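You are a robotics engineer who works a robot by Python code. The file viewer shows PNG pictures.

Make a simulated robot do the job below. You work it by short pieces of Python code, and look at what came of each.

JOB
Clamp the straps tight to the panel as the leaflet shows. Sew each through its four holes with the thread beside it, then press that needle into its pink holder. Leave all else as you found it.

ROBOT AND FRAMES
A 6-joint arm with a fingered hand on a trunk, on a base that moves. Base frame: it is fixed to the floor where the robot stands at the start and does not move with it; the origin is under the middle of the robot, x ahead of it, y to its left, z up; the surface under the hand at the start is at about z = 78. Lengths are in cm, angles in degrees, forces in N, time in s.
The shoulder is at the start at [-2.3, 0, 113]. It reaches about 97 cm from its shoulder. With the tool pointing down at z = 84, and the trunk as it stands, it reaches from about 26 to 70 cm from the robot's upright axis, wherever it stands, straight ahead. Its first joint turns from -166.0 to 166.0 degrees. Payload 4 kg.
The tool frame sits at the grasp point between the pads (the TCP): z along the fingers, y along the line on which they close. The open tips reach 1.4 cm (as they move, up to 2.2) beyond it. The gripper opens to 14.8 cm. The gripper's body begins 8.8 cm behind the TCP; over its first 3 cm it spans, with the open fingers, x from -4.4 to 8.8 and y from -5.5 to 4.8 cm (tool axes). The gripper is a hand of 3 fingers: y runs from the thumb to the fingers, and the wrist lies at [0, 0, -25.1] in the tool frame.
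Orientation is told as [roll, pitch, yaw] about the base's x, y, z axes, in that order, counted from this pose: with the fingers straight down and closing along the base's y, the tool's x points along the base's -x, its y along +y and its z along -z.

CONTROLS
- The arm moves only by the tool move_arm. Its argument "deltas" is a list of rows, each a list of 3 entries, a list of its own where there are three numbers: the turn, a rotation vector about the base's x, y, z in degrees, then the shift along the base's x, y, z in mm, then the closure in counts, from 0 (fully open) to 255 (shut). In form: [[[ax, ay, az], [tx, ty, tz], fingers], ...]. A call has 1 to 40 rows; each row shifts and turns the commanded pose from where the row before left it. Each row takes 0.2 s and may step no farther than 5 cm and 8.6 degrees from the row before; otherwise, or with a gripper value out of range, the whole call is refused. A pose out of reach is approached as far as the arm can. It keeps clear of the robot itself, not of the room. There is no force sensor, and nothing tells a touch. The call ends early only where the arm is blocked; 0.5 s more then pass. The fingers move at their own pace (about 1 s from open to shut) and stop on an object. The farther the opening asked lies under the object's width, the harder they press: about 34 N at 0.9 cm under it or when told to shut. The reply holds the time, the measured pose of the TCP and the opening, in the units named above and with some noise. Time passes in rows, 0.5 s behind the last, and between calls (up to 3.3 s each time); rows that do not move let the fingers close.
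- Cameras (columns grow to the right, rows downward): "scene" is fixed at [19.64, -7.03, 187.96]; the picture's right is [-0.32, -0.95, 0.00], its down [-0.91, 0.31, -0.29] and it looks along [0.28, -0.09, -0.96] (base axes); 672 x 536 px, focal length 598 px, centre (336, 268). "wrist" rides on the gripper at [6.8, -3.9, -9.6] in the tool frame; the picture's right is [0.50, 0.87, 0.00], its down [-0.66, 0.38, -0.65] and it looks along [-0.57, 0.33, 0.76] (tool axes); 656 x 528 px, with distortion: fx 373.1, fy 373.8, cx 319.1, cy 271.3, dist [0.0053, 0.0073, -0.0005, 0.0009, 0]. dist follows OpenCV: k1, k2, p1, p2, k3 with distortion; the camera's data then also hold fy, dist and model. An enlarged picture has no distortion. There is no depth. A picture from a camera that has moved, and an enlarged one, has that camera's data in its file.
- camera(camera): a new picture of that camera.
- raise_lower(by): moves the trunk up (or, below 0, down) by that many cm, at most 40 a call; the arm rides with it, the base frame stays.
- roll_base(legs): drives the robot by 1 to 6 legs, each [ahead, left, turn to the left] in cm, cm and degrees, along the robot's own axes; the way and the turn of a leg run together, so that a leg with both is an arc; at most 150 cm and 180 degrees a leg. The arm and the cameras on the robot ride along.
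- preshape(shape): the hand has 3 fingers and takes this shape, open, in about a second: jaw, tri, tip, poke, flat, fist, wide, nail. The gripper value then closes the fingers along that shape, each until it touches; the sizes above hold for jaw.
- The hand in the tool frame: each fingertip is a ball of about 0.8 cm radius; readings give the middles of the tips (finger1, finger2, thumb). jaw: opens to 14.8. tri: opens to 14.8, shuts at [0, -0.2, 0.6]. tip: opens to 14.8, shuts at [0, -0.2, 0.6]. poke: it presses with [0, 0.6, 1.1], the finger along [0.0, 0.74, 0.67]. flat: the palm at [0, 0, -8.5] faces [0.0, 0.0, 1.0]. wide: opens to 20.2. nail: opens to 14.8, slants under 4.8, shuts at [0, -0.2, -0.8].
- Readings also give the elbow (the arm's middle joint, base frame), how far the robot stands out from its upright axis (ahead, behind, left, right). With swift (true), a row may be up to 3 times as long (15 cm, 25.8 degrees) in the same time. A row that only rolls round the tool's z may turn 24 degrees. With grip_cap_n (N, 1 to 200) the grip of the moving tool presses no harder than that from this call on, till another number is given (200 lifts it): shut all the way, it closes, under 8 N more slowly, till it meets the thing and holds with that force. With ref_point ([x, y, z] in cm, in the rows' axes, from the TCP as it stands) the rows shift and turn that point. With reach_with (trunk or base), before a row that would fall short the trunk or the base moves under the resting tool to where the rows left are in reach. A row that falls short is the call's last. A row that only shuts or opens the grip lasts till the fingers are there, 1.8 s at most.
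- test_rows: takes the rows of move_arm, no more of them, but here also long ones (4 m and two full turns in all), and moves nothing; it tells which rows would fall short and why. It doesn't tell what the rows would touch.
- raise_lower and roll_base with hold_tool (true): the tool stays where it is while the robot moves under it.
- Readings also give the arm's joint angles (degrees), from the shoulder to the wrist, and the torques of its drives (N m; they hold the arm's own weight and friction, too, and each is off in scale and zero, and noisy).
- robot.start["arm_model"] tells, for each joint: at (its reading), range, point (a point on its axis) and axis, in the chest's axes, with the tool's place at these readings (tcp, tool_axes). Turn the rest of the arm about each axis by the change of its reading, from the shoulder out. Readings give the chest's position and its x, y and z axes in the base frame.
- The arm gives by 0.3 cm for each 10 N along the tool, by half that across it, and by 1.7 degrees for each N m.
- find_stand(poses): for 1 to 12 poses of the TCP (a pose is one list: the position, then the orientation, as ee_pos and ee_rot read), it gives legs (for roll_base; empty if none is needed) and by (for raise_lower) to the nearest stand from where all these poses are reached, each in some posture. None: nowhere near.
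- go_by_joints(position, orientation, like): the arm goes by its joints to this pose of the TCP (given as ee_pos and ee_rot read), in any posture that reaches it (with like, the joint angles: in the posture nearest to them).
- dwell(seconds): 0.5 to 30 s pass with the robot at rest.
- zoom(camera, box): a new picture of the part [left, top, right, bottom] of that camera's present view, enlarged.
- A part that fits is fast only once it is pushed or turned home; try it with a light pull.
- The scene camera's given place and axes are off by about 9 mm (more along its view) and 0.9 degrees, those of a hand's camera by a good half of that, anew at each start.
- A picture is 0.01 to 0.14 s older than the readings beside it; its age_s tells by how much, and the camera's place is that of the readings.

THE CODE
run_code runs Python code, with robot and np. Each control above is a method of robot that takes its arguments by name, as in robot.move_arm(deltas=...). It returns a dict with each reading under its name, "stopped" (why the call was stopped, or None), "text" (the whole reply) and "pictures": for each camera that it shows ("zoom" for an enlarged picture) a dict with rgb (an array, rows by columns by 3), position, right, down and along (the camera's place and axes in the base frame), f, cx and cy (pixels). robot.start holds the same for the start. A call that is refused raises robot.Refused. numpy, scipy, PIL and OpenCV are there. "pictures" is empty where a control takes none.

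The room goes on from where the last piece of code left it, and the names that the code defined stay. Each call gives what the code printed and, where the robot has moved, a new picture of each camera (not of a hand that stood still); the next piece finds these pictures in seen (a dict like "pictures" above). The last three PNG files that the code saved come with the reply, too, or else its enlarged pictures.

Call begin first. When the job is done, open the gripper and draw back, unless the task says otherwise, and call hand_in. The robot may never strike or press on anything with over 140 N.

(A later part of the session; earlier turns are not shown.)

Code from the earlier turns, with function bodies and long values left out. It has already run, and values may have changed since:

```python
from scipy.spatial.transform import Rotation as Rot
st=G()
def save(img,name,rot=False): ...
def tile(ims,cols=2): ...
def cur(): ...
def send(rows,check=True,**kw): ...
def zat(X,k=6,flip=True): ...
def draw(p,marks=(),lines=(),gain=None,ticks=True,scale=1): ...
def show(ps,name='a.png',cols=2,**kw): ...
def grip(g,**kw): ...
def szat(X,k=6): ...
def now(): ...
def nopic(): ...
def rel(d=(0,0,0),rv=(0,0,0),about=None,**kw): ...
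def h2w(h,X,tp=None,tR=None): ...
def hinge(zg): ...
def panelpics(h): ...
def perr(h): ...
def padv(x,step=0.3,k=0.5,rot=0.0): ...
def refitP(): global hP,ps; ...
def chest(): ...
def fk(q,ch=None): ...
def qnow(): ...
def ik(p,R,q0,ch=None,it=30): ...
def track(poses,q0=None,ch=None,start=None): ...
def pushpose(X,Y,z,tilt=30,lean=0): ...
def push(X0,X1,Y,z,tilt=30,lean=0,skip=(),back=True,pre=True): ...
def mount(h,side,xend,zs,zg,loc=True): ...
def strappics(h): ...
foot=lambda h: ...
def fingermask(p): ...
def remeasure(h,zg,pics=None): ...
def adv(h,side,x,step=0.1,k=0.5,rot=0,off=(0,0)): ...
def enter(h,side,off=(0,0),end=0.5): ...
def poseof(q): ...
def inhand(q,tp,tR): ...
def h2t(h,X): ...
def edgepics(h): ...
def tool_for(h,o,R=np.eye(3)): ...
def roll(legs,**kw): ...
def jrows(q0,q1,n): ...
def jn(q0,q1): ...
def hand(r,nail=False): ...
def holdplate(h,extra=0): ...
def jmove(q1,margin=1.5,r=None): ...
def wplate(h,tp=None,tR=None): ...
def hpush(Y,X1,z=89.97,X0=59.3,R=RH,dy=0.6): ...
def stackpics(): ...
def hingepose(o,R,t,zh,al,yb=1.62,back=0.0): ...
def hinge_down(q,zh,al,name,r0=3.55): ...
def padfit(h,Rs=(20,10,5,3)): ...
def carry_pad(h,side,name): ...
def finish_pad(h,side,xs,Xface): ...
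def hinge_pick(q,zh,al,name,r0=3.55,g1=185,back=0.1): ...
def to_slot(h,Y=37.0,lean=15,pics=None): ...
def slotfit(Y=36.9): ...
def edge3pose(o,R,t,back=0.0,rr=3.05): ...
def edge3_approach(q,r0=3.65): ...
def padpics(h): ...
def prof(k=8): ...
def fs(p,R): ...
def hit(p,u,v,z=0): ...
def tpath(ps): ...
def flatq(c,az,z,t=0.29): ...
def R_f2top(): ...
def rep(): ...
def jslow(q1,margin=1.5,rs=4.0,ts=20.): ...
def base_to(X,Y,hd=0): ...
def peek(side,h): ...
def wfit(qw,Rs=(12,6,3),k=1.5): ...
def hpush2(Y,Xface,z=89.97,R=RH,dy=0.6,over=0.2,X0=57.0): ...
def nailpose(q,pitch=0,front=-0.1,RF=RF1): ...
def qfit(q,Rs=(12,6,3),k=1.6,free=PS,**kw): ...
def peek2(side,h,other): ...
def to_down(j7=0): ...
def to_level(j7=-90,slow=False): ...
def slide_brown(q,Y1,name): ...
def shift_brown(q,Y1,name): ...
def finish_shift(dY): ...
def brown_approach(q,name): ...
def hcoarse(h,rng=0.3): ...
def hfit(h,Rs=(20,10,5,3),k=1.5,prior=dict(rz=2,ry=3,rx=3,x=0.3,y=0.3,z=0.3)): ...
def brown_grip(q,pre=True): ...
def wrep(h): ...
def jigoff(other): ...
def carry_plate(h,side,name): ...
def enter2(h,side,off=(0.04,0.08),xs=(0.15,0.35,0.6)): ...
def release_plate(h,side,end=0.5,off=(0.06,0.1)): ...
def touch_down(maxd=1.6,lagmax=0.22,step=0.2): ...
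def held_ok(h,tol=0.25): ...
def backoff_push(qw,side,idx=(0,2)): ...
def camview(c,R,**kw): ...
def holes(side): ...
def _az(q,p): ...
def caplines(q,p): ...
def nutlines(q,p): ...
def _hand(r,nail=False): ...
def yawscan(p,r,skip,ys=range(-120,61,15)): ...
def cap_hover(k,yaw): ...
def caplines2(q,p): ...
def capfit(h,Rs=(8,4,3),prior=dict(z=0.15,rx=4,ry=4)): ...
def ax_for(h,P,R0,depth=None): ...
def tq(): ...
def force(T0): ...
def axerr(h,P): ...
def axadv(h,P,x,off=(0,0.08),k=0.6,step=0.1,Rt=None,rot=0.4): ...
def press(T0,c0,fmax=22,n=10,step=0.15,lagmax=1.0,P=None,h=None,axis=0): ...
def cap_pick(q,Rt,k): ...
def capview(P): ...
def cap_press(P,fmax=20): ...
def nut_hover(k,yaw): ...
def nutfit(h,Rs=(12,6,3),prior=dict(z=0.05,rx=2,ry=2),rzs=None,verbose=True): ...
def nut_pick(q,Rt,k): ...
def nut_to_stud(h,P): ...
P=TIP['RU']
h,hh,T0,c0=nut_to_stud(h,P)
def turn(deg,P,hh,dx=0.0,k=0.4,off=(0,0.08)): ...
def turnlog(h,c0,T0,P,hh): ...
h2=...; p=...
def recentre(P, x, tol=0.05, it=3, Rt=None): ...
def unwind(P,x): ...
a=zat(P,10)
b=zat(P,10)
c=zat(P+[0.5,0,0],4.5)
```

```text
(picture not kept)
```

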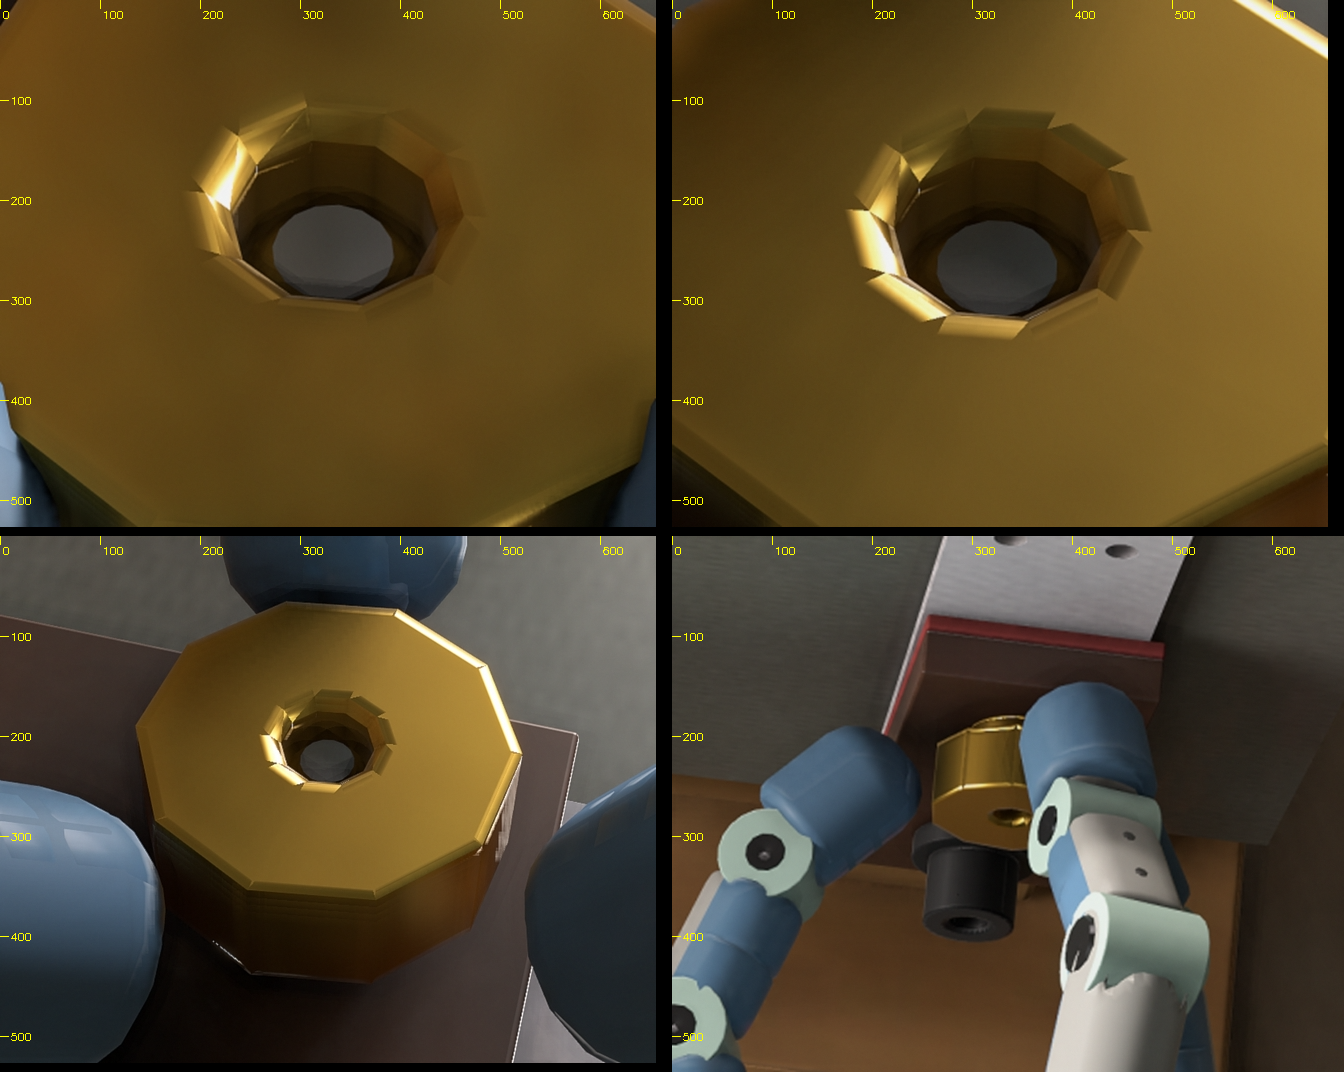

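```python
nopic()
def stroke(h,P,cap=15,stepdeg=40,tmax=0.45,preload=0.1):
    global T0,c0
    T0=tq(); c0=cur()[0][0]-st.tp[0]
    grip(240,grip_cap_n=cap); robot.dwell(seconds=0.7); now()
    h=dict(h,x=0.06,y=0,z=-0.15,rx=0,ry=0); h,p=nutfit(h,prior=dict(z=0.1,rx=1,ry=1),verbose=False); hh=dict(h,h=1.5,rx=0,ry=0,x=0.06,y=0)
    rel([preload,0,0],step=0.1); now(); h2,p=turnlog(h,c0,T0,P,hh); rz0=h2['rz']; tight=False
    while st.last['joint angles'][6]<165-stepdeg:
        turn(stepdeg,P,hh,dx=0.011*stepdeg/40); h2,p=turnlog(h2,c0,T0,P,hh)
        if abs(st.last['joint torques'][6]+0.08)>tmax or abs(h2['rz']-rz0)>7: tight=True; break
    save(tile([draw(p,lines=nutlines(h2,p)),draw(szat(P,10)),draw(zat(P,10))]),'a.png'); return h2,hh,tight
h,hh,tight=stroke(h,P); print(tight)
```

```text
j7 -160 tq7 -0.04 e [1.19 0.03 0.23] nut x 1.17 rz 5.6 lag 0.09 [1. 1. 1.] rollerr -0.3
j7 -120 tq7 -0.13 e [1.25 0.   0.25] nut x 1.13 rz 5.1 lag 0.03 [ 0. -1. -0.] rollerr -0.1
j7 -80 tq7 -0.14 e [ 1.26 -0.04  0.09] nut x 1.06 rz 1.8 lag 0.04 [-2. -3.  1.] rollerr 0.0
j7 -40 tq7 -0.06 e [ 1.35 -0.06 -0.12] nut x 1.16 rz 11.3 lag -0.04 [ 1.  1. -5.] rollerr -0.1
j7 0 tq7 -0.05 e [ 1.29  0.14 -0.01] nut x 1.10 rz 9.6 lag 0.02 [ 1.  2. -5.] rollerr -0.1
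j7 40 tq7 0.03 e [1.32 0.16 0.18] nut x 1.12 rz 9.6 lag 0.01 [-2.  3. -2.] rollerr -0.2
j7 80 tq7 -0.04 e [1.34 0.1  0.2 ] nut x 1.13 rz 9.8 lag -0.00 [-1.  3. -1.] rollerr -0.1
j7 120 tq7 -0.04 e [ 1.34 -0.09  0.21] nut x 1.12 rz 10.3 lag 0.01 [-1.  3.  0.] rollerr -0.3
j7 160 tq7 -0.08 e [ 1.36 -0.11  0.18] nut x 1.16 rz 10.3 lag 0.00 [-4.  3.  3.] rollerr -0.0
False
at 2859 s; pictures: scene, wrist, z.png, a.png
```

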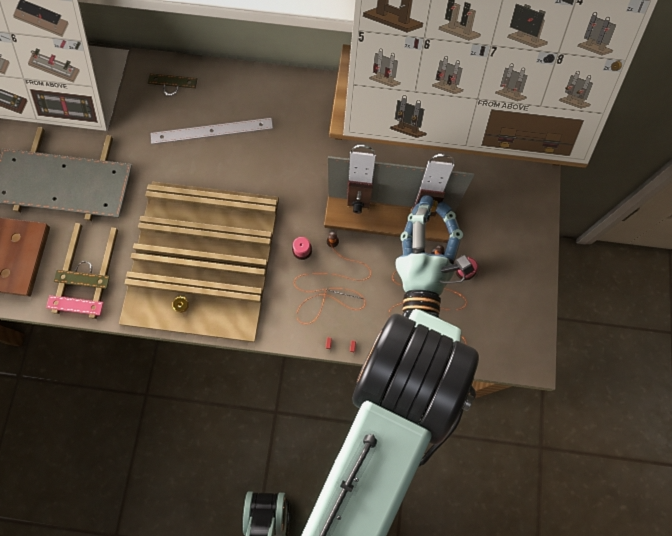

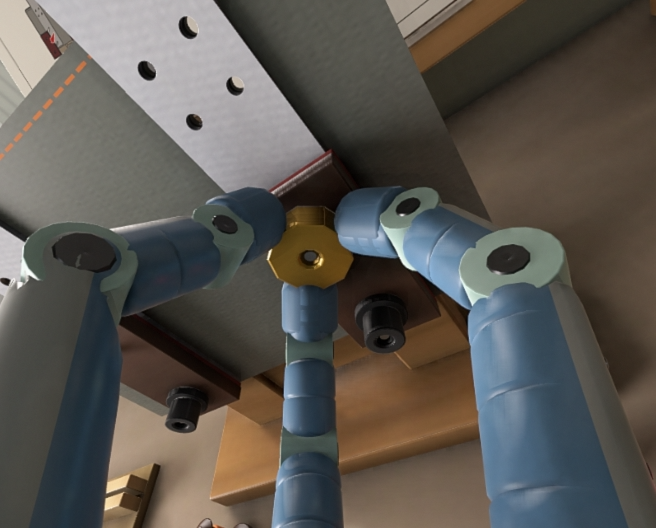

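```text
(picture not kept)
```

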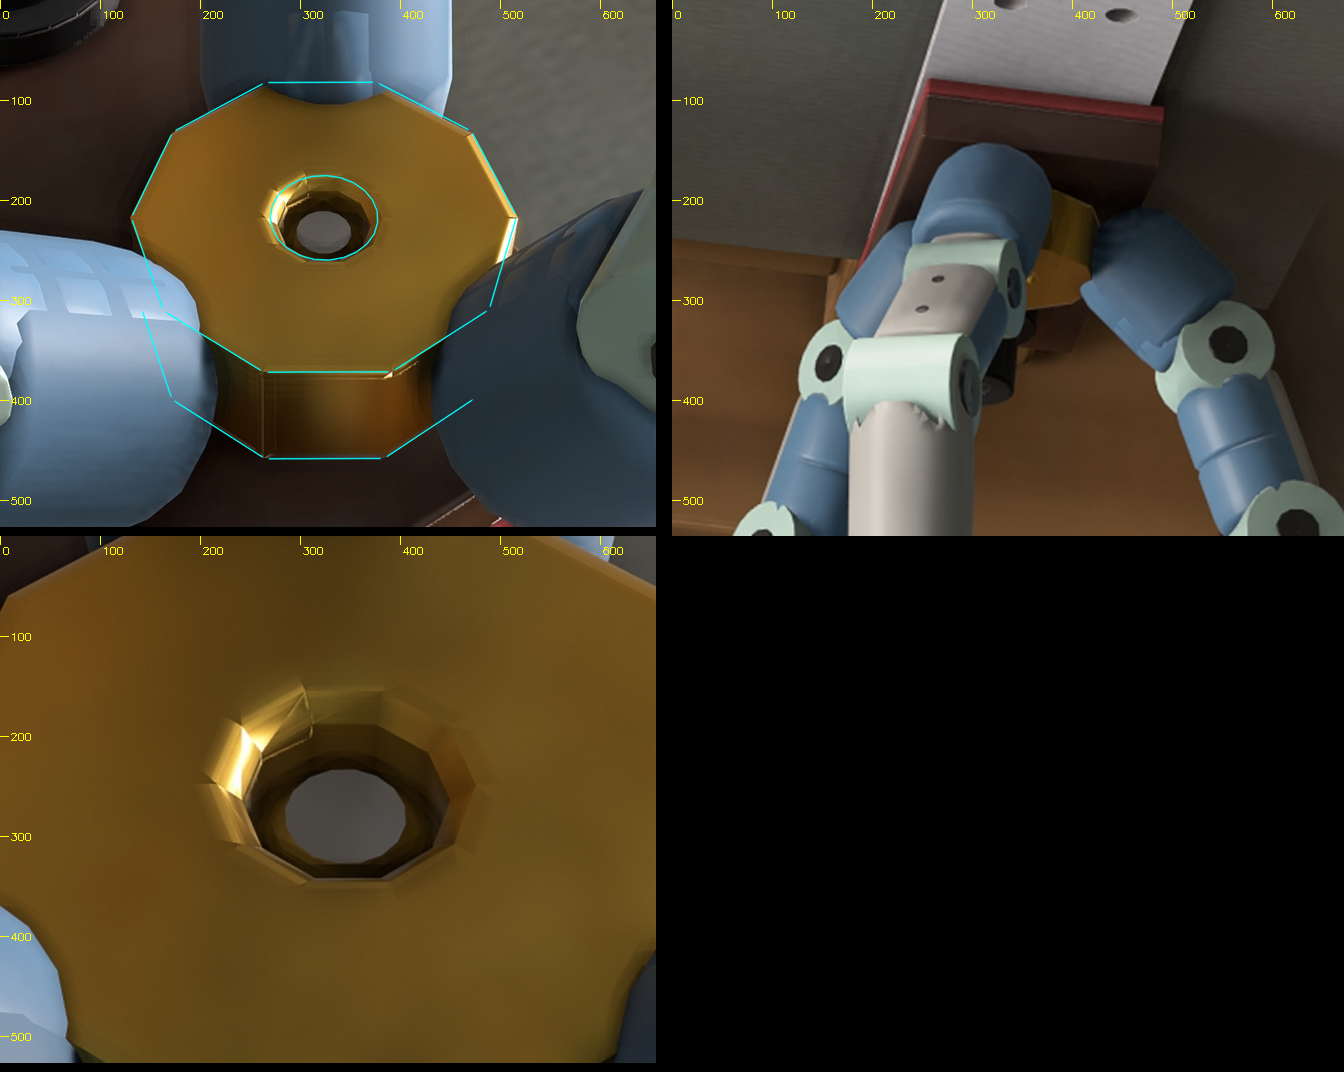

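```python
nopic()
unwind(P,60.62); h,hh,tight=stroke(h,P,stepdeg=30); print(tight)
```

```text
centred [ 0.07 -0.11 -0.  ] [ 0.  -0.  -0.1]
j7 -159 tq7 -0.09 e [ 1.21 -0.01  0.08] nut x 1.20 rz 15.6 lag -0.02 [ 3.  0. -0.] rollerr -0.3
j7 -130 tq7 -0.16 e [1.32 0.02 0.14] nut x 1.22 rz 14.9 lag -0.13 [-0. -1.  0.] rollerr -0.1
j7 -99 tq7 -0.09 e [1.36 0.01 0.1 ] nut x 1.21 rz 15.9 lag -0.15 [ 4. -0.  0.] rollerr -0.5
j7 -69 tq7 -0.06 e [ 1.36 -0.02  0.11] nut x 1.20 rz 15.3 lag -0.15 [2. 0. 0.] rollerr -0.4
j7 -39 tq7 -0.05 e [ 1.35 -0.05  0.04] nut x 1.22 rz 16.6 lag -0.13 [-1. -0.  3.] rollerr -0.6
j7 -9 tq7 -0.03 e [ 1.4  -0.03  0.01] nut x 1.26 rz 15.7 lag -0.17 [ 3. -0. -0.] rollerr -0.4
j7 21 tq7 -0.02 e [1.39 0.05 0.02] nut x 1.25 rz 16.0 lag -0.15 [ 3. -0. -2.] rollerr -0.3
j7 51 tq7 -0.11 e [1.34 0.05 0.02] nut x 1.20 rz 16.6 lag -0.10 [ 5. -1.  0.] rollerr -0.4
j7 81 tq7 -0.01 e [1.32 0.01 0.  ] nut x 1.17 rz 16.5 lag -0.07 [ 3.  0. -2.] rollerr -0.4
j7 111 tq7 -0.02 e [1.35 0.05 0.05] nut x 1.19 rz 16.6 lag -0.09 [ 2. -0.  1.] rollerr -0.4
j7 141 tq7 -0.05 e [1.34 0.06 0.01] nut x 1.22 rz 16.4 lag -0.07 [ 3.  1. -2.] rollerr -0.3
False
at 2925 s; pictures: scene, wrist, z.png, a.png
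```

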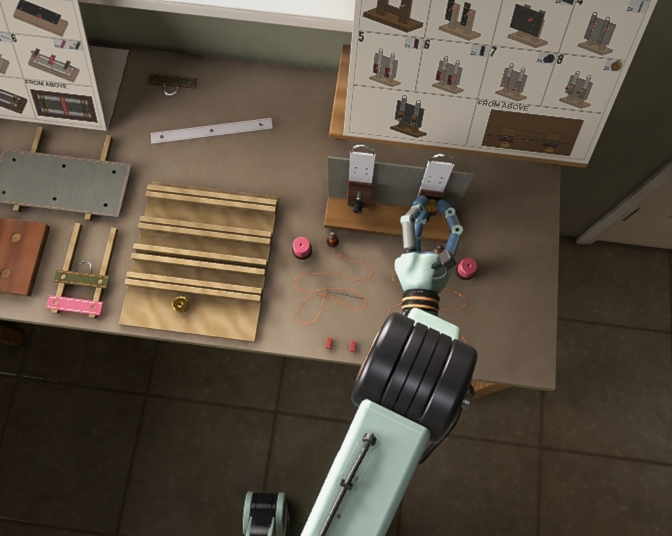

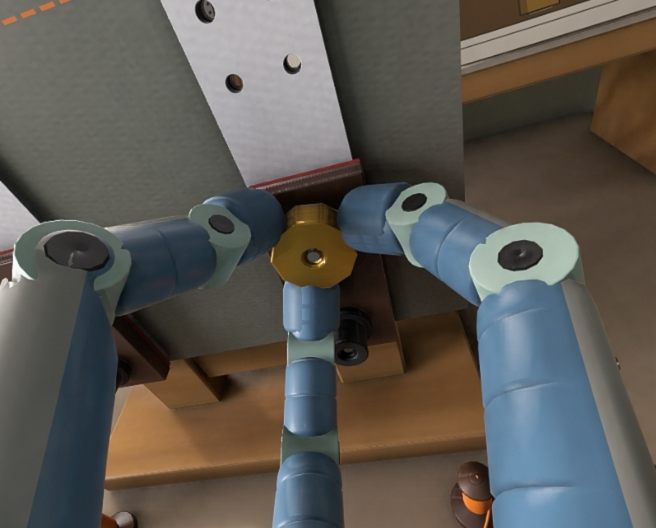

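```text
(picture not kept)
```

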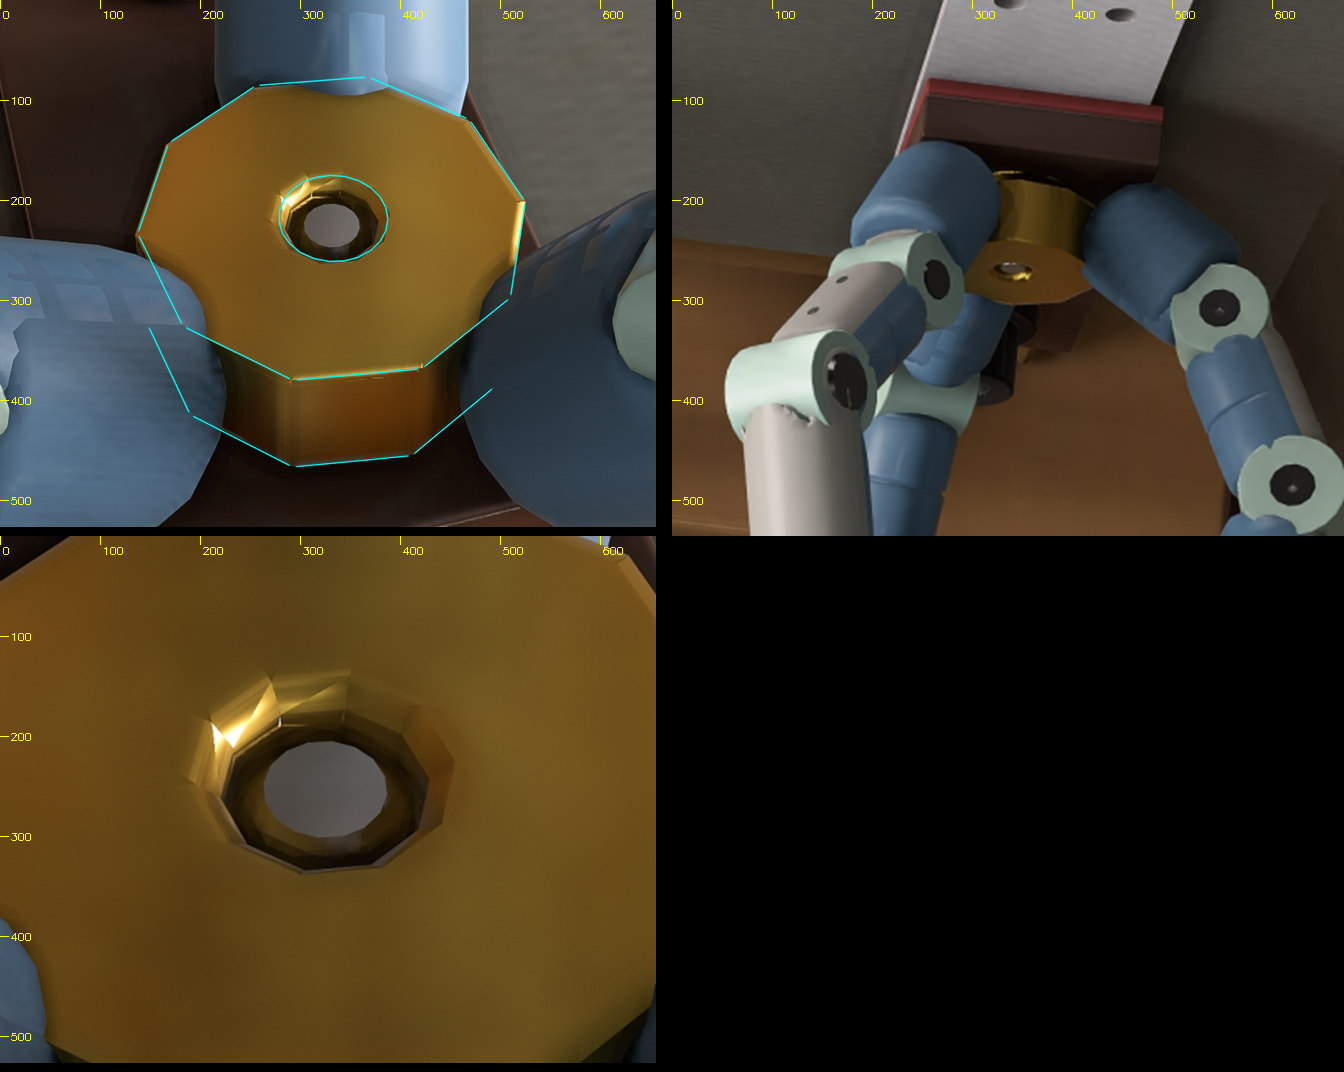

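```python
nopic()
unwind(P,60.66); h,hh,tight=stroke(h,P,stepdeg=25,preload=0.15); print(tight)
```

```text
centred [ 0.04 -0.01 -0.1 ] [-0.   0.3  0.1]
j7 -160 tq7 -0.07 e [ 1.3   0.   -0.09] nut x 1.27 rz 4.6 lag -0.04 [ 2.  1. -1.] rollerr -0.5
j7 -134 tq7 -0.02 e [ 1.3   0.01 -0.05] nut x 1.24 rz 6.1 lag -0.03 [ 2.  2. -6.] rollerr -0.6
j7 -110 tq7 -0.13 e [ 1.29  0.06 -0.09] nut x 1.23 rz 7.5 lag -0.02 [ 4.  1. -7.] rollerr -0.4
j7 -84 tq7 -0.04 e [ 1.35  0.08 -0.08] nut x 1.28 rz 7.4 lag -0.07 [ 2.  4. -5.] rollerr -0.2
j7 -59 tq7 0.00 e [1.27 0.07 0.22] nut x 1.19 rz 11.6 lag 0.02 [ 3.  3. -4.] rollerr -0.4
True
at 2964 s; pictures: scene, wrist, z.png, a.png
```

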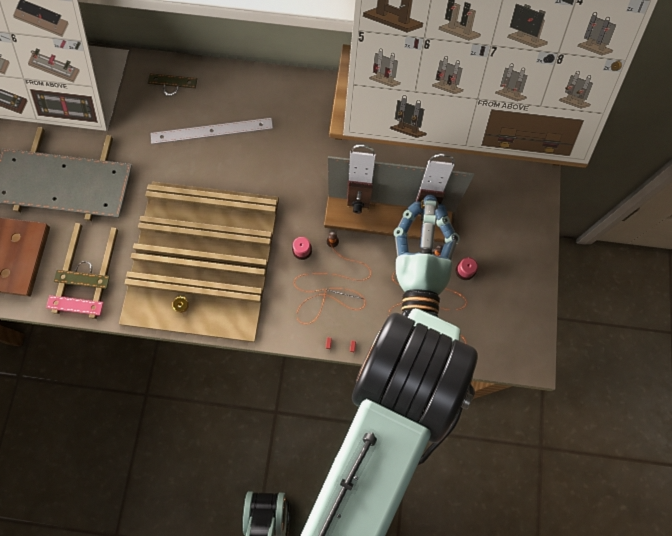

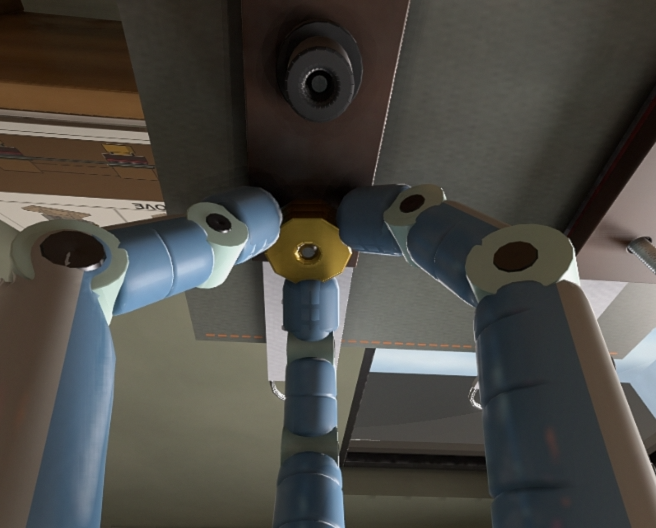

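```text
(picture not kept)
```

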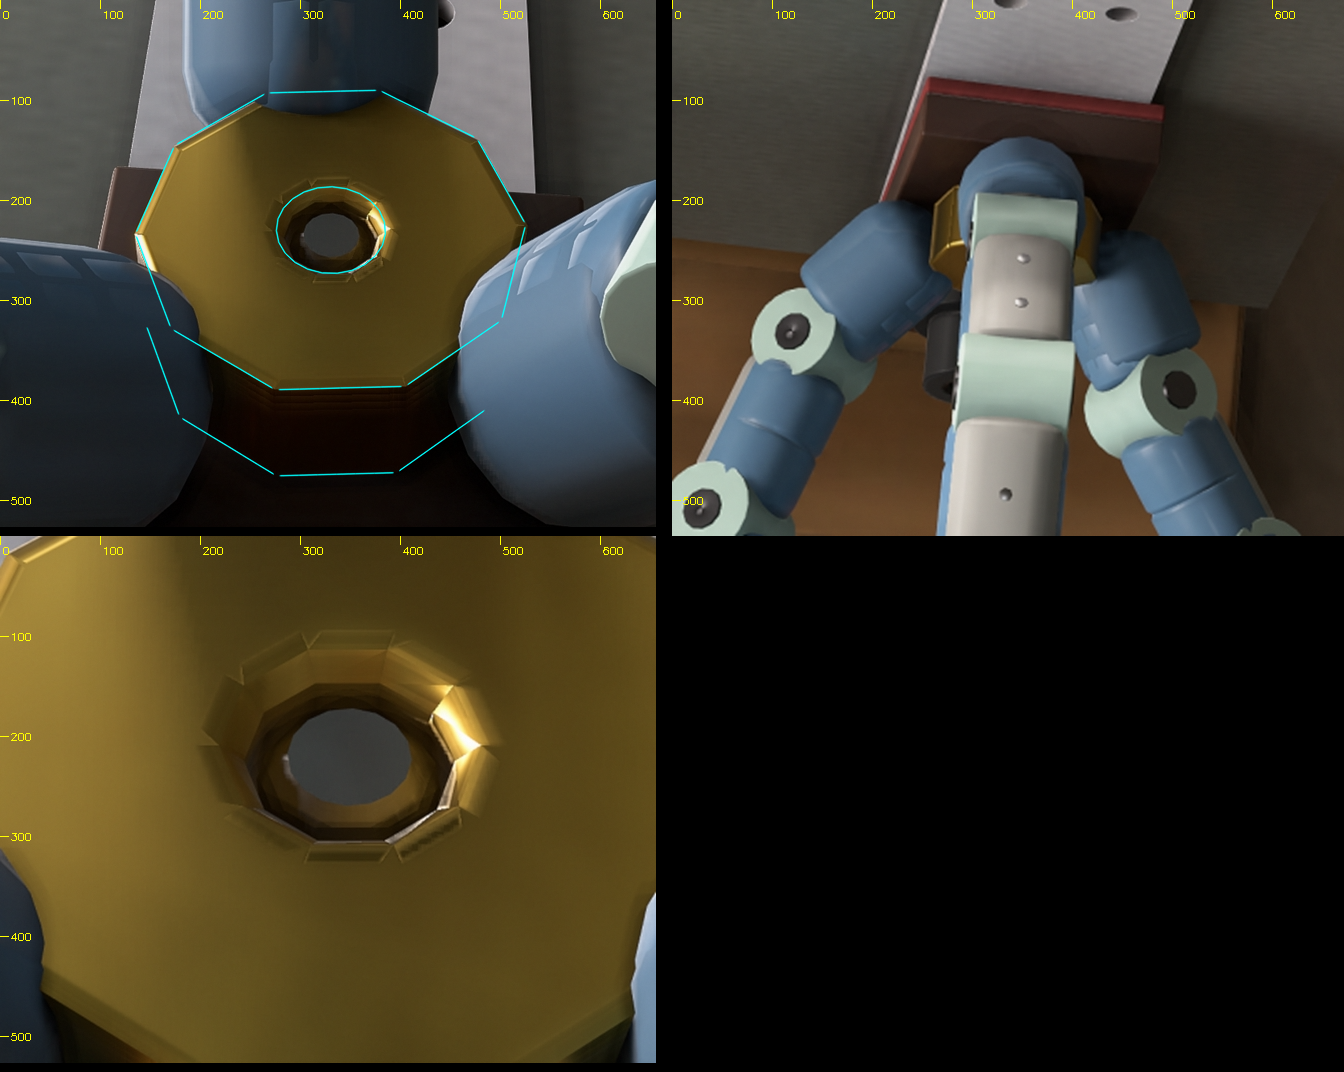

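```python
nopic()
h2=h
for i in range(8):
    turn(12,P,hh,dx=0.003,k=0.2); h2,p=turnlog(h2,c0,T0,P,hh)
    if abs(st.last['joint torques'][6]+0.08)>0.5: break
h=h2; save(tile([draw(p,lines=nutlines(h2,p)),draw(szat(P,10))]),'a.png')
```

```text
j7 -48 tq7 -0.02 e [1.18 0.13 0.31] nut x 1.08 rz 11.8 lag 0.11 [ 4.  3. -3.] rollerr -0.1
j7 -36 tq7 0.00 e [1.27 0.05 0.27] nut x 1.11 rz 11.4 lag 0.02 [ 1.  3. -1.] rollerr -0.4
j7 -24 tq7 0.01 e [1.31 0.05 0.32] nut x 1.23 rz 12.4 lag -0.02 [ 3.  4. -0.] rollerr -0.1
j7 -12 tq7 0.09 e [1.25 0.03 0.25] nut x 1.18 rz 13.3 lag 0.05 [-1.  4.  2.] rollerr -0.2
j7 0 tq7 0.06 e [ 1.29 -0.03  0.26] nut x 1.22 rz 12.9 lag 0.01 [2. 3. 1.] rollerr -0.2
j7 12 tq7 0.06 e [ 1.32 -0.05  0.19] nut x 1.24 rz 13.9 lag -0.01 [-1.  3.  4.] rollerr 0.0
j7 24 tq7 -0.04 e [ 1.36 -0.1  -0.05] nut x 1.35 rz 21.0 lag -0.05 [ 0.  2. -1.] rollerr -0.5
j7 36 tq7 -0.05 e [ 1.36 -0.1  -0.13] nut x 1.28 rz 31.5 lag -0.05 [ 4. -2. -8.] rollerr -0.2
at 2996 s; pictures: scene, wrist, z.png, a.png
```

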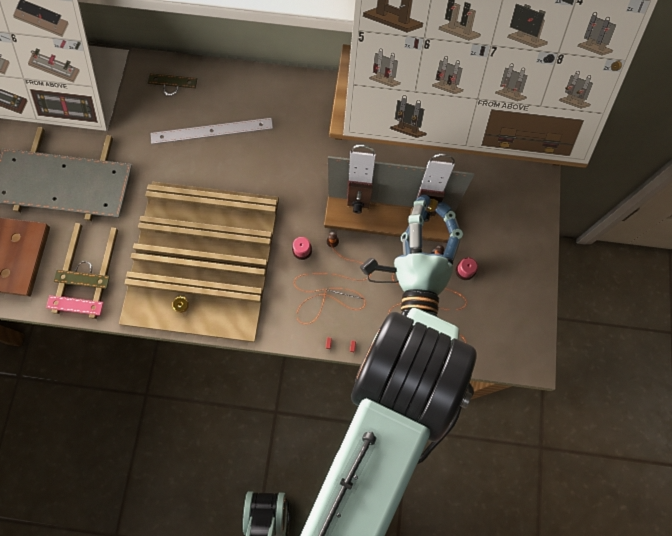

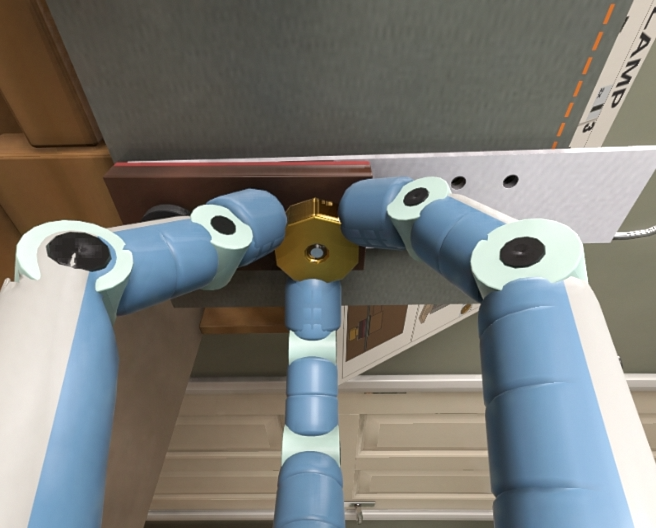

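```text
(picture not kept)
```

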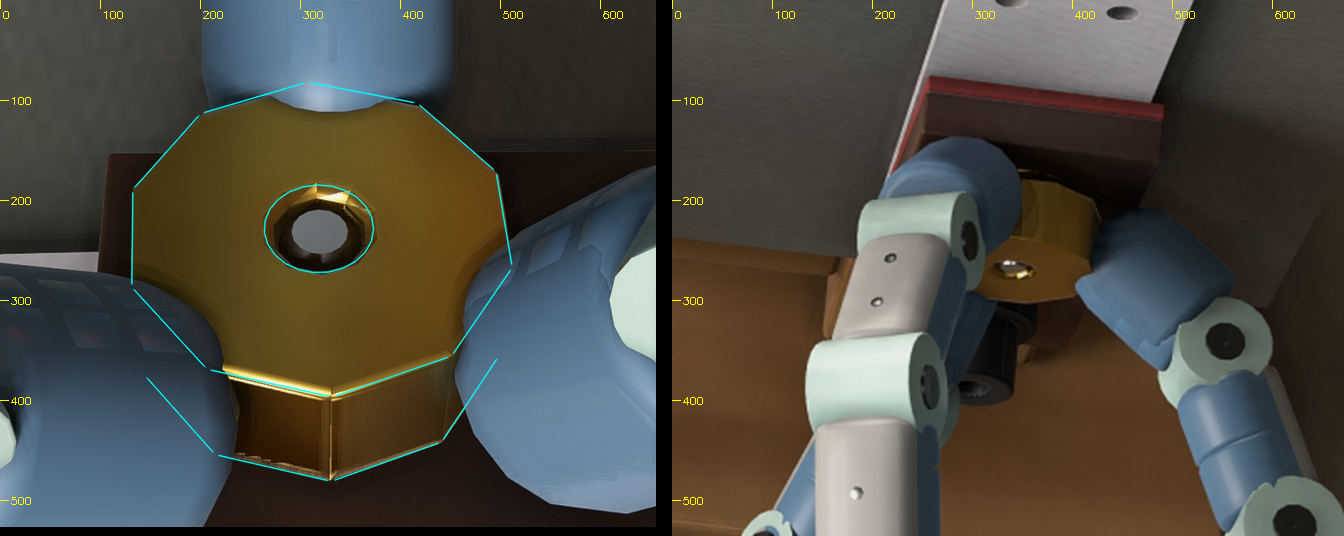

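```python
nopic()
def tighten(h2,P,hh,n=8,cap=40,deg=10):
    grip(255,grip_cap_n=cap); robot.dwell(seconds=0.7); now(); h2,p=turnlog(h2,c0,T0,P,hh); a0=st.last['joint angles'][6]-h2['rz']; slips=0; prev=0
    for i in range(n):
        if st.last['joint angles'][6]>160: break
        turn(deg,P,hh,dx=0.002,k=0.3); h2,p=turnlog(h2,c0,T0,P,hh); tot=st.last['joint angles'][6]-h2['rz']-a0; print('   nut turned %.1f'%tot)
        slips=slips+1 if tot-prev<2.5 else 0; prev=tot
        if slips>=2 or abs(st.last['joint torques'][6]+0.08)>0.9: break
    save(tile([draw(p,lines=nutlines(h2,p)),draw(szat(P,10))]),'a.png'); return h2
rel([0,0.05,0.12],step=0.1); h=tighten(h,P,hh)
```

```text
j7 36 tq7 0.02 e [ 1.42 -0.12 -0.07] nut x 1.30 rz 30.1 lag -0.11 [  6.  -2. -12.] rollerr 0.0
j7 46 tq7 0.17 e [ 1.4  -0.15 -0.11] nut x 1.28 rz 29.5 lag -0.08 [  5.  -2. -11.] rollerr -0.0
   nut turned 10.6
j7 56 tq7 0.06 e [ 1.4  -0.04 -0.02] nut x 1.23 rz 29.3 lag -0.08 [  6.  -1. -19.] rollerr 0.1
   nut turned 20.7
j7 67 tq7 -0.10 e [1.4  0.17 0.4 ] nut x 1.32 rz 37.2 lag -0.08 [  4.   2. -10.] rollerr -0.5
   nut turned 23.6
j7 76 tq7 -0.06 e [1.4  0.15 0.34] nut x 1.27 rz 35.9 lag -0.08 [ 3.  3. -7.] rollerr -0.4
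   nut turned 34.7
j7 86 tq7 0.10 e [ 1.5  -0.02  0.38] nut x 1.35 rz 46.6 lag -0.18 [ 5.  2. -4.] rollerr -0.1
   nut turned 33.7
j7 96 tq7 0.09 e [1.44 0.04 0.38] nut x 1.29 rz 45.7 lag -0.12 [1. 1. 3.] rollerr -0.0
   nut turned 44.5
j7 106 tq7 0.12 e [ 1.49 -0.09  0.39] nut x 1.34 rz 45.8 lag -0.17 [1. 1. 3.] rollerr -0.1
   nut turned 54.7
j7 116 tq7 0.13 e [ 1.39 -0.14  0.32] nut x 1.26 rz 46.2 lag -0.06 [ 3. -0.  6.] rollerr 0.2
   nut turned 63.9
at 3034 s; pictures: scene, wrist, z.png, a.png
```

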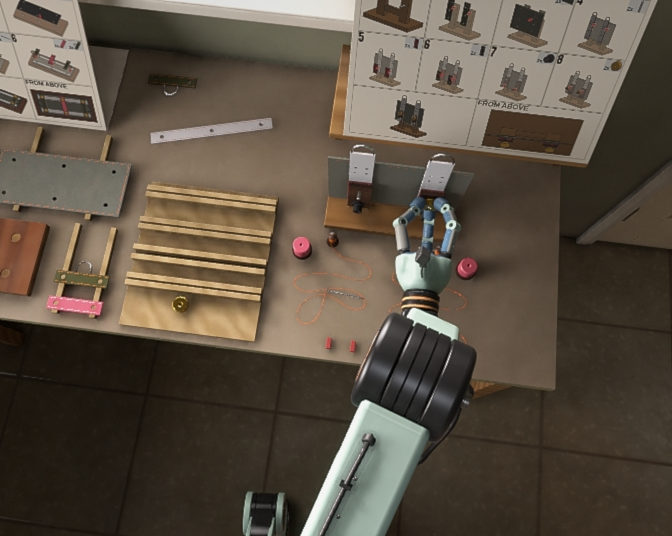

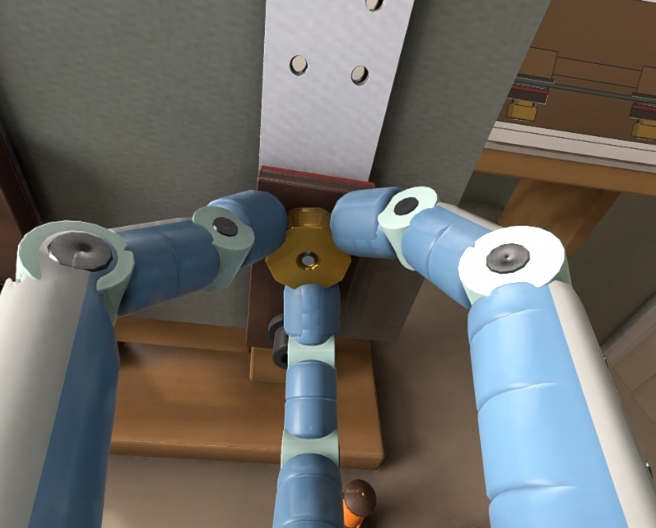

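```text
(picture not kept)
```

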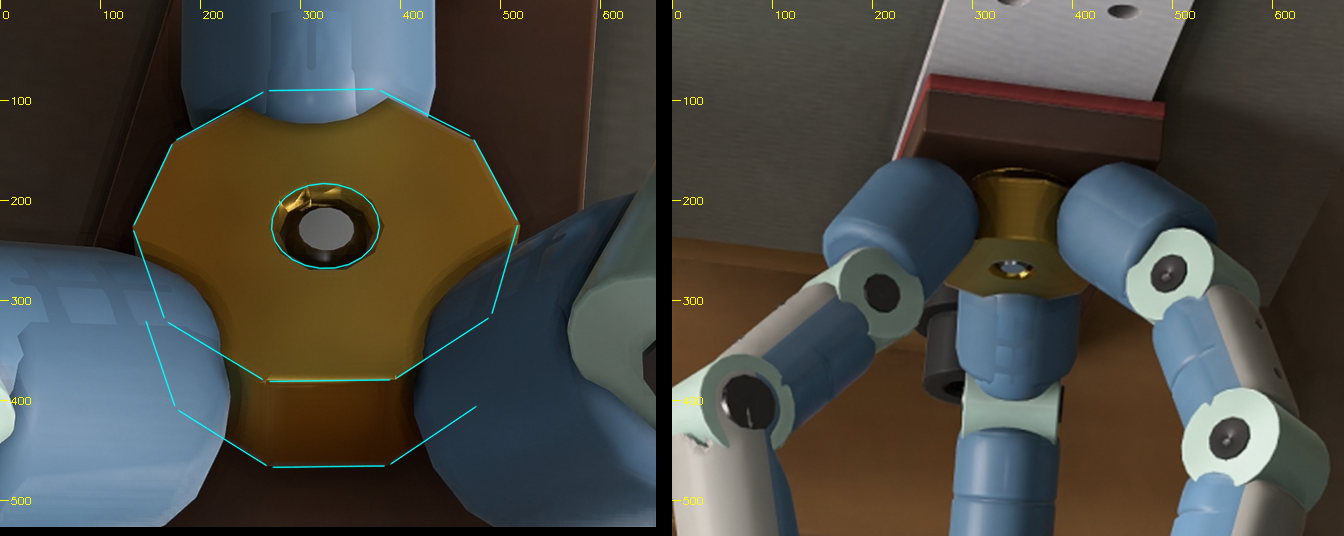

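```python
nopic()
h=tighten(h,P,hh,n=5)
```

```text
j7 116 tq7 0.19 e [ 1.38 -0.15  0.31] nut x 1.25 rz 45.7 lag -0.05 [ 0. -0.  6.] rollerr 0.1
j7 126 tq7 0.14 e [ 1.42 -0.16  0.23] nut x 1.28 rz 46.4 lag -0.09 [ 3. -1.  5.] rollerr 0.1
   nut turned 9.5
j7 136 tq7 0.15 e [ 1.42 -0.08  0.26] nut x 1.29 rz 46.9 lag -0.08 [ 3. -2.  5.] rollerr 0.2
   nut turned 18.7
j7 146 tq7 0.26 e [ 1.4  -0.09  0.18] nut x 1.27 rz 50.9 lag -0.06 [-0. -2.  8.] rollerr 0.4
   nut turned 24.6
j7 156 tq7 -0.10 e [ 0.71  0.4  -0.04] nut x 0.48 rz 64.7 lag 0.62 [-10.   6.  -1.] rollerr -0.5
   nut turned 21.6
j7 167 tq7 -0.04 e [ 1.36  0.08 -0.12] nut x 1.18 rz 74.4 lag -0.02 [-2.  4.  3.] rollerr -0.5
   nut turned 22.0
at 3059 s; pictures: scene, wrist, z.png, a.png
```

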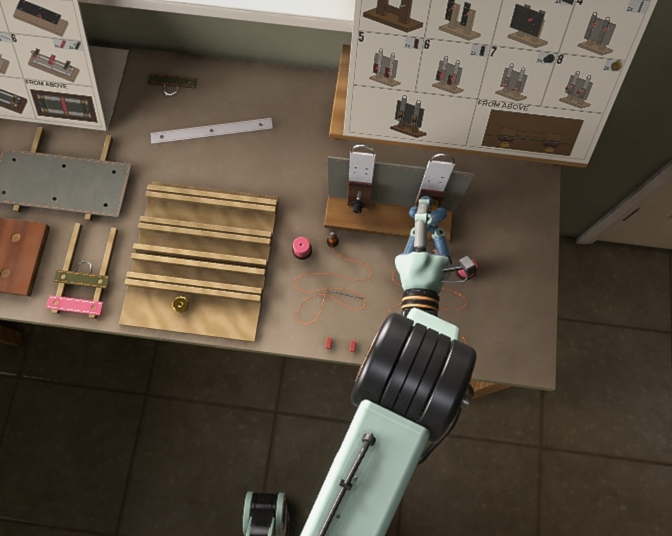

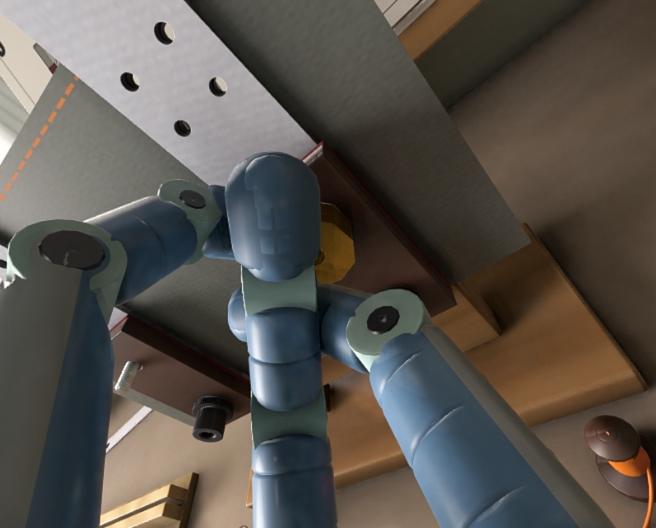

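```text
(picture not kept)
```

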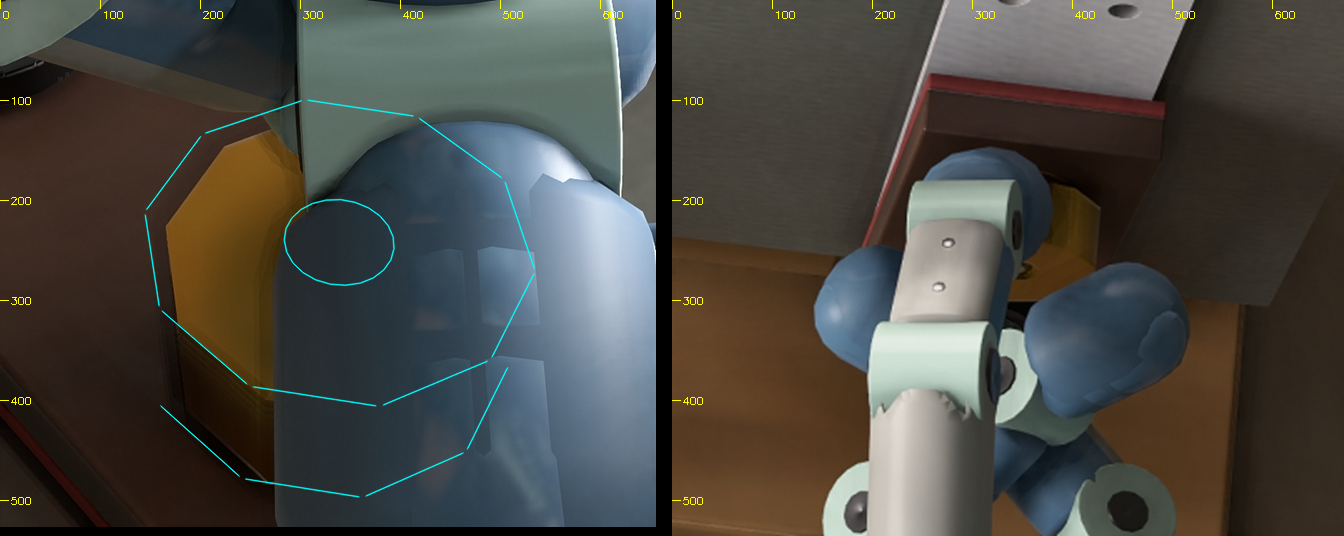

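```python
nopic()
print(st.tips.tolist())
rel([-3,0,0],step=0.6); grip(170,grip_cap_n=15); robot.dwell(seconds=1.5); now(); print(st.tips.tolist())
show([zat(P,4),szat(P,10)])
```

```text
[[-2.38, -0.63, -0.96], [2.66, -2.28, -2.1], [-0.05, -1.82, -0.02]]
[[2.81, 1.6, 0.63], [-2.82, 1.56, 0.66], [-0.04, -3.31, 0.67]]
at 3069 s; pictures: scene, wrist, z.png, a.png
```

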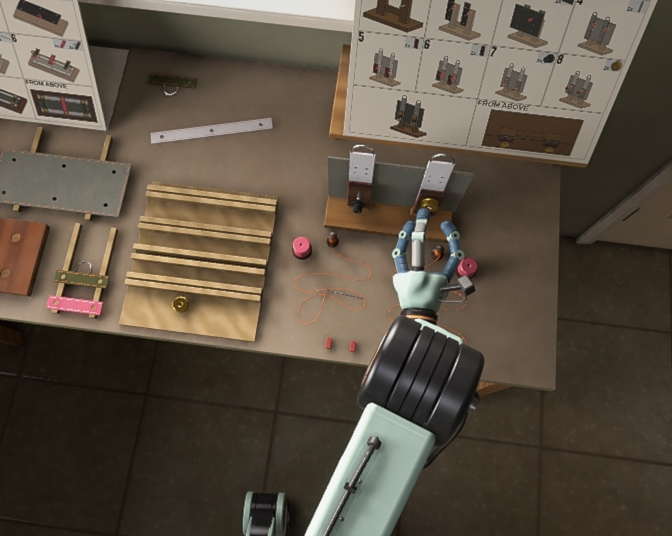

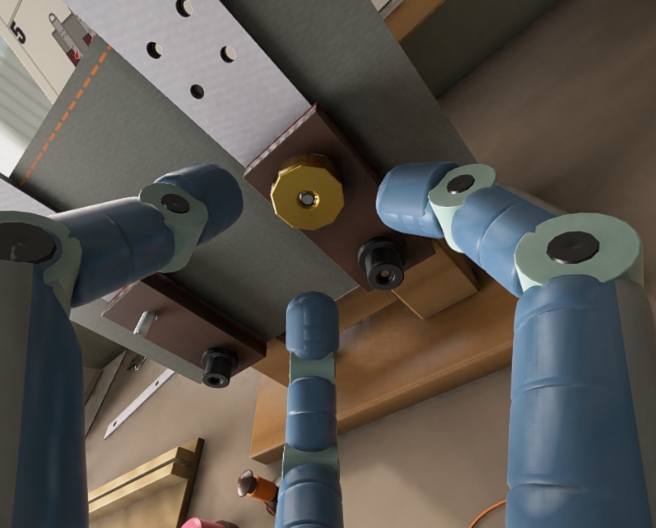

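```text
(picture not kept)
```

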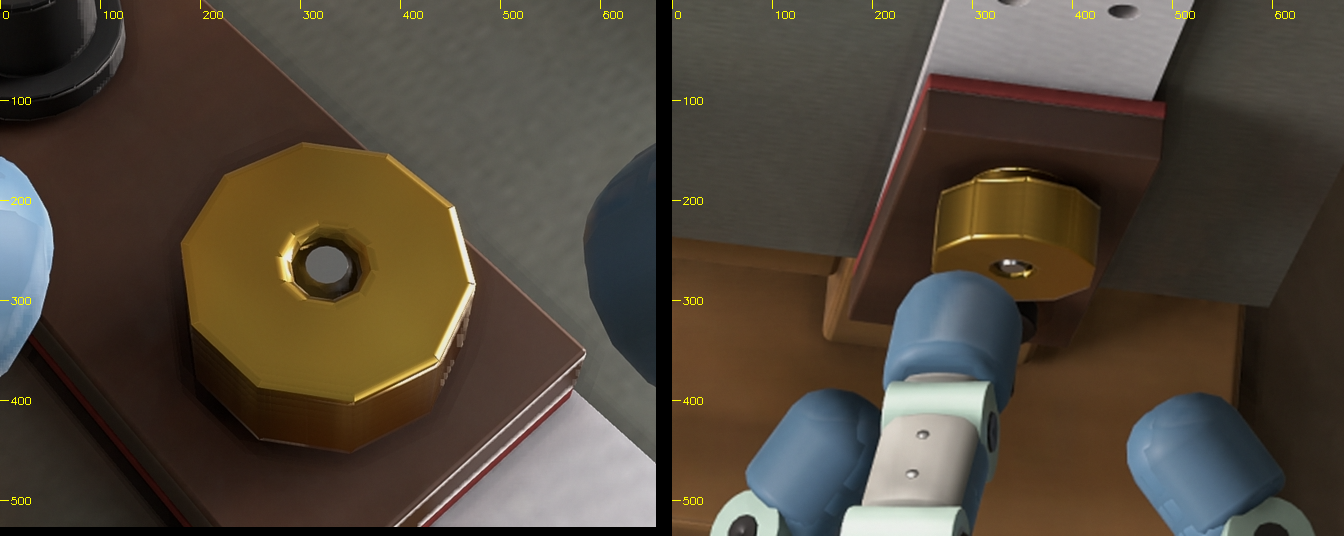

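```python
nopic()
c0=cur()[0][0]-st.tp[0]; grip(200)
a=st.last['joint angles'][6]; n=8; send([[list(map(float,st.R[:,2]*(20-a)/n)),[0,0,0],int(st.g)]]*n); now(); recentre(P,59.0); recentre(P,60.8)
T0=tq(); c0=cur()[0][0]-st.tp[0]
def retry_tight(h,P,cap=32,n=4,deg=8):
    grip(236,grip_cap_n=cap); robot.dwell(seconds=0.7); now(); print(st.tips.tolist())
    h=dict(h,x=0.06,y=0,z=0.1,rx=0,ry=0); h,p=nutfit(h,prior=dict(z=0.1,rx=1,ry=1),verbose=False); hh=dict(h,h=1.5,rx=0,ry=0,x=0.06,y=0)
    h2,p=turnlog(h,c0,T0,P,hh); a0=st.last['joint angles'][6]-h2['rz']; prev=0; slips=0
    for i in range(n):
        turn(deg,P,hh,k=0.3); h2,p=turnlog(h2,c0,T0,P,hh); tot=st.last['joint angles'][6]-h2['rz']-a0; print('   nut turned %.1f'%tot,st.tips[:,2])
        slips=slips+1 if tot-prev<2.5 else 0; prev=tot
        if slips>=2 or st.tips[:,2].min()<0.15: break
    save(tile([draw(p,lines=nutlines(h2,p)),draw(szat(P,10))]),'a.png'); return h2,hh
h,hh=retry_tight(h,P)
```

```text
centred [-0.03 -0.04  0.03] [ 0.  -0.   0.1]
centred [ 0.13 -0.09 -0.  ] [ 0.  -0.  -0.4]
[[1.62, 0.98, 0.42], [-1.56, 0.77, 0.52], [-0.11, -1.56, 0.49]]
j7 21 tq7 -0.09 e [ 1.18  0.   -0.11] nut x 1.28 rz 71.1 lag -0.19 [ 3. -2. -4.] rollerr -0.7
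j7 29 tq7 -0.23 e [ 1.14 -0.24 -0.15] nut x 1.24 rz 79.4 lag -0.16 [ 7. -4. -8.] rollerr -0.8
   nut turned -0.3 [0.56 0.49 0.49]
j7 37 tq7 0.05 e [ 1.19 -0.17 -0.07] nut x 1.29 rz 85.6 lag -0.20 [  8.  -5. -12.] rollerr -0.1
   nut turned 0.8 [0.64 0.5  0.49]
at 3099 s; pictures: scene, wrist, z.png, a.png
```

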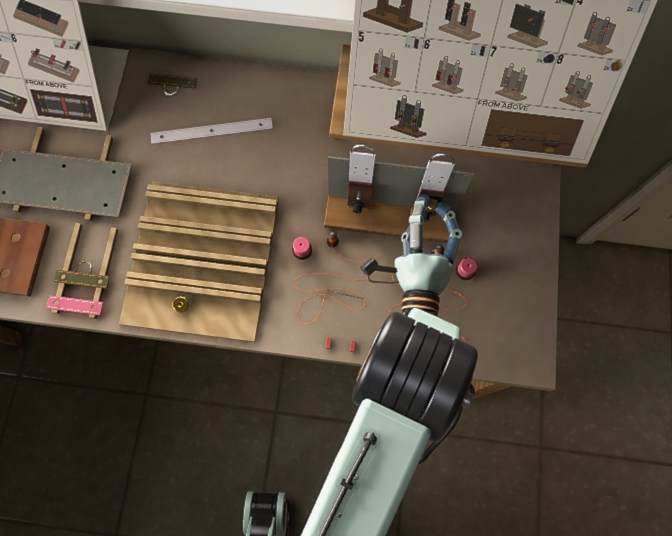

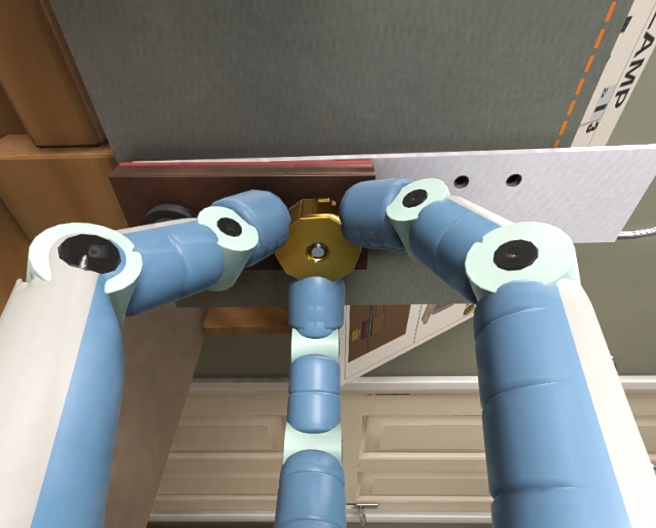

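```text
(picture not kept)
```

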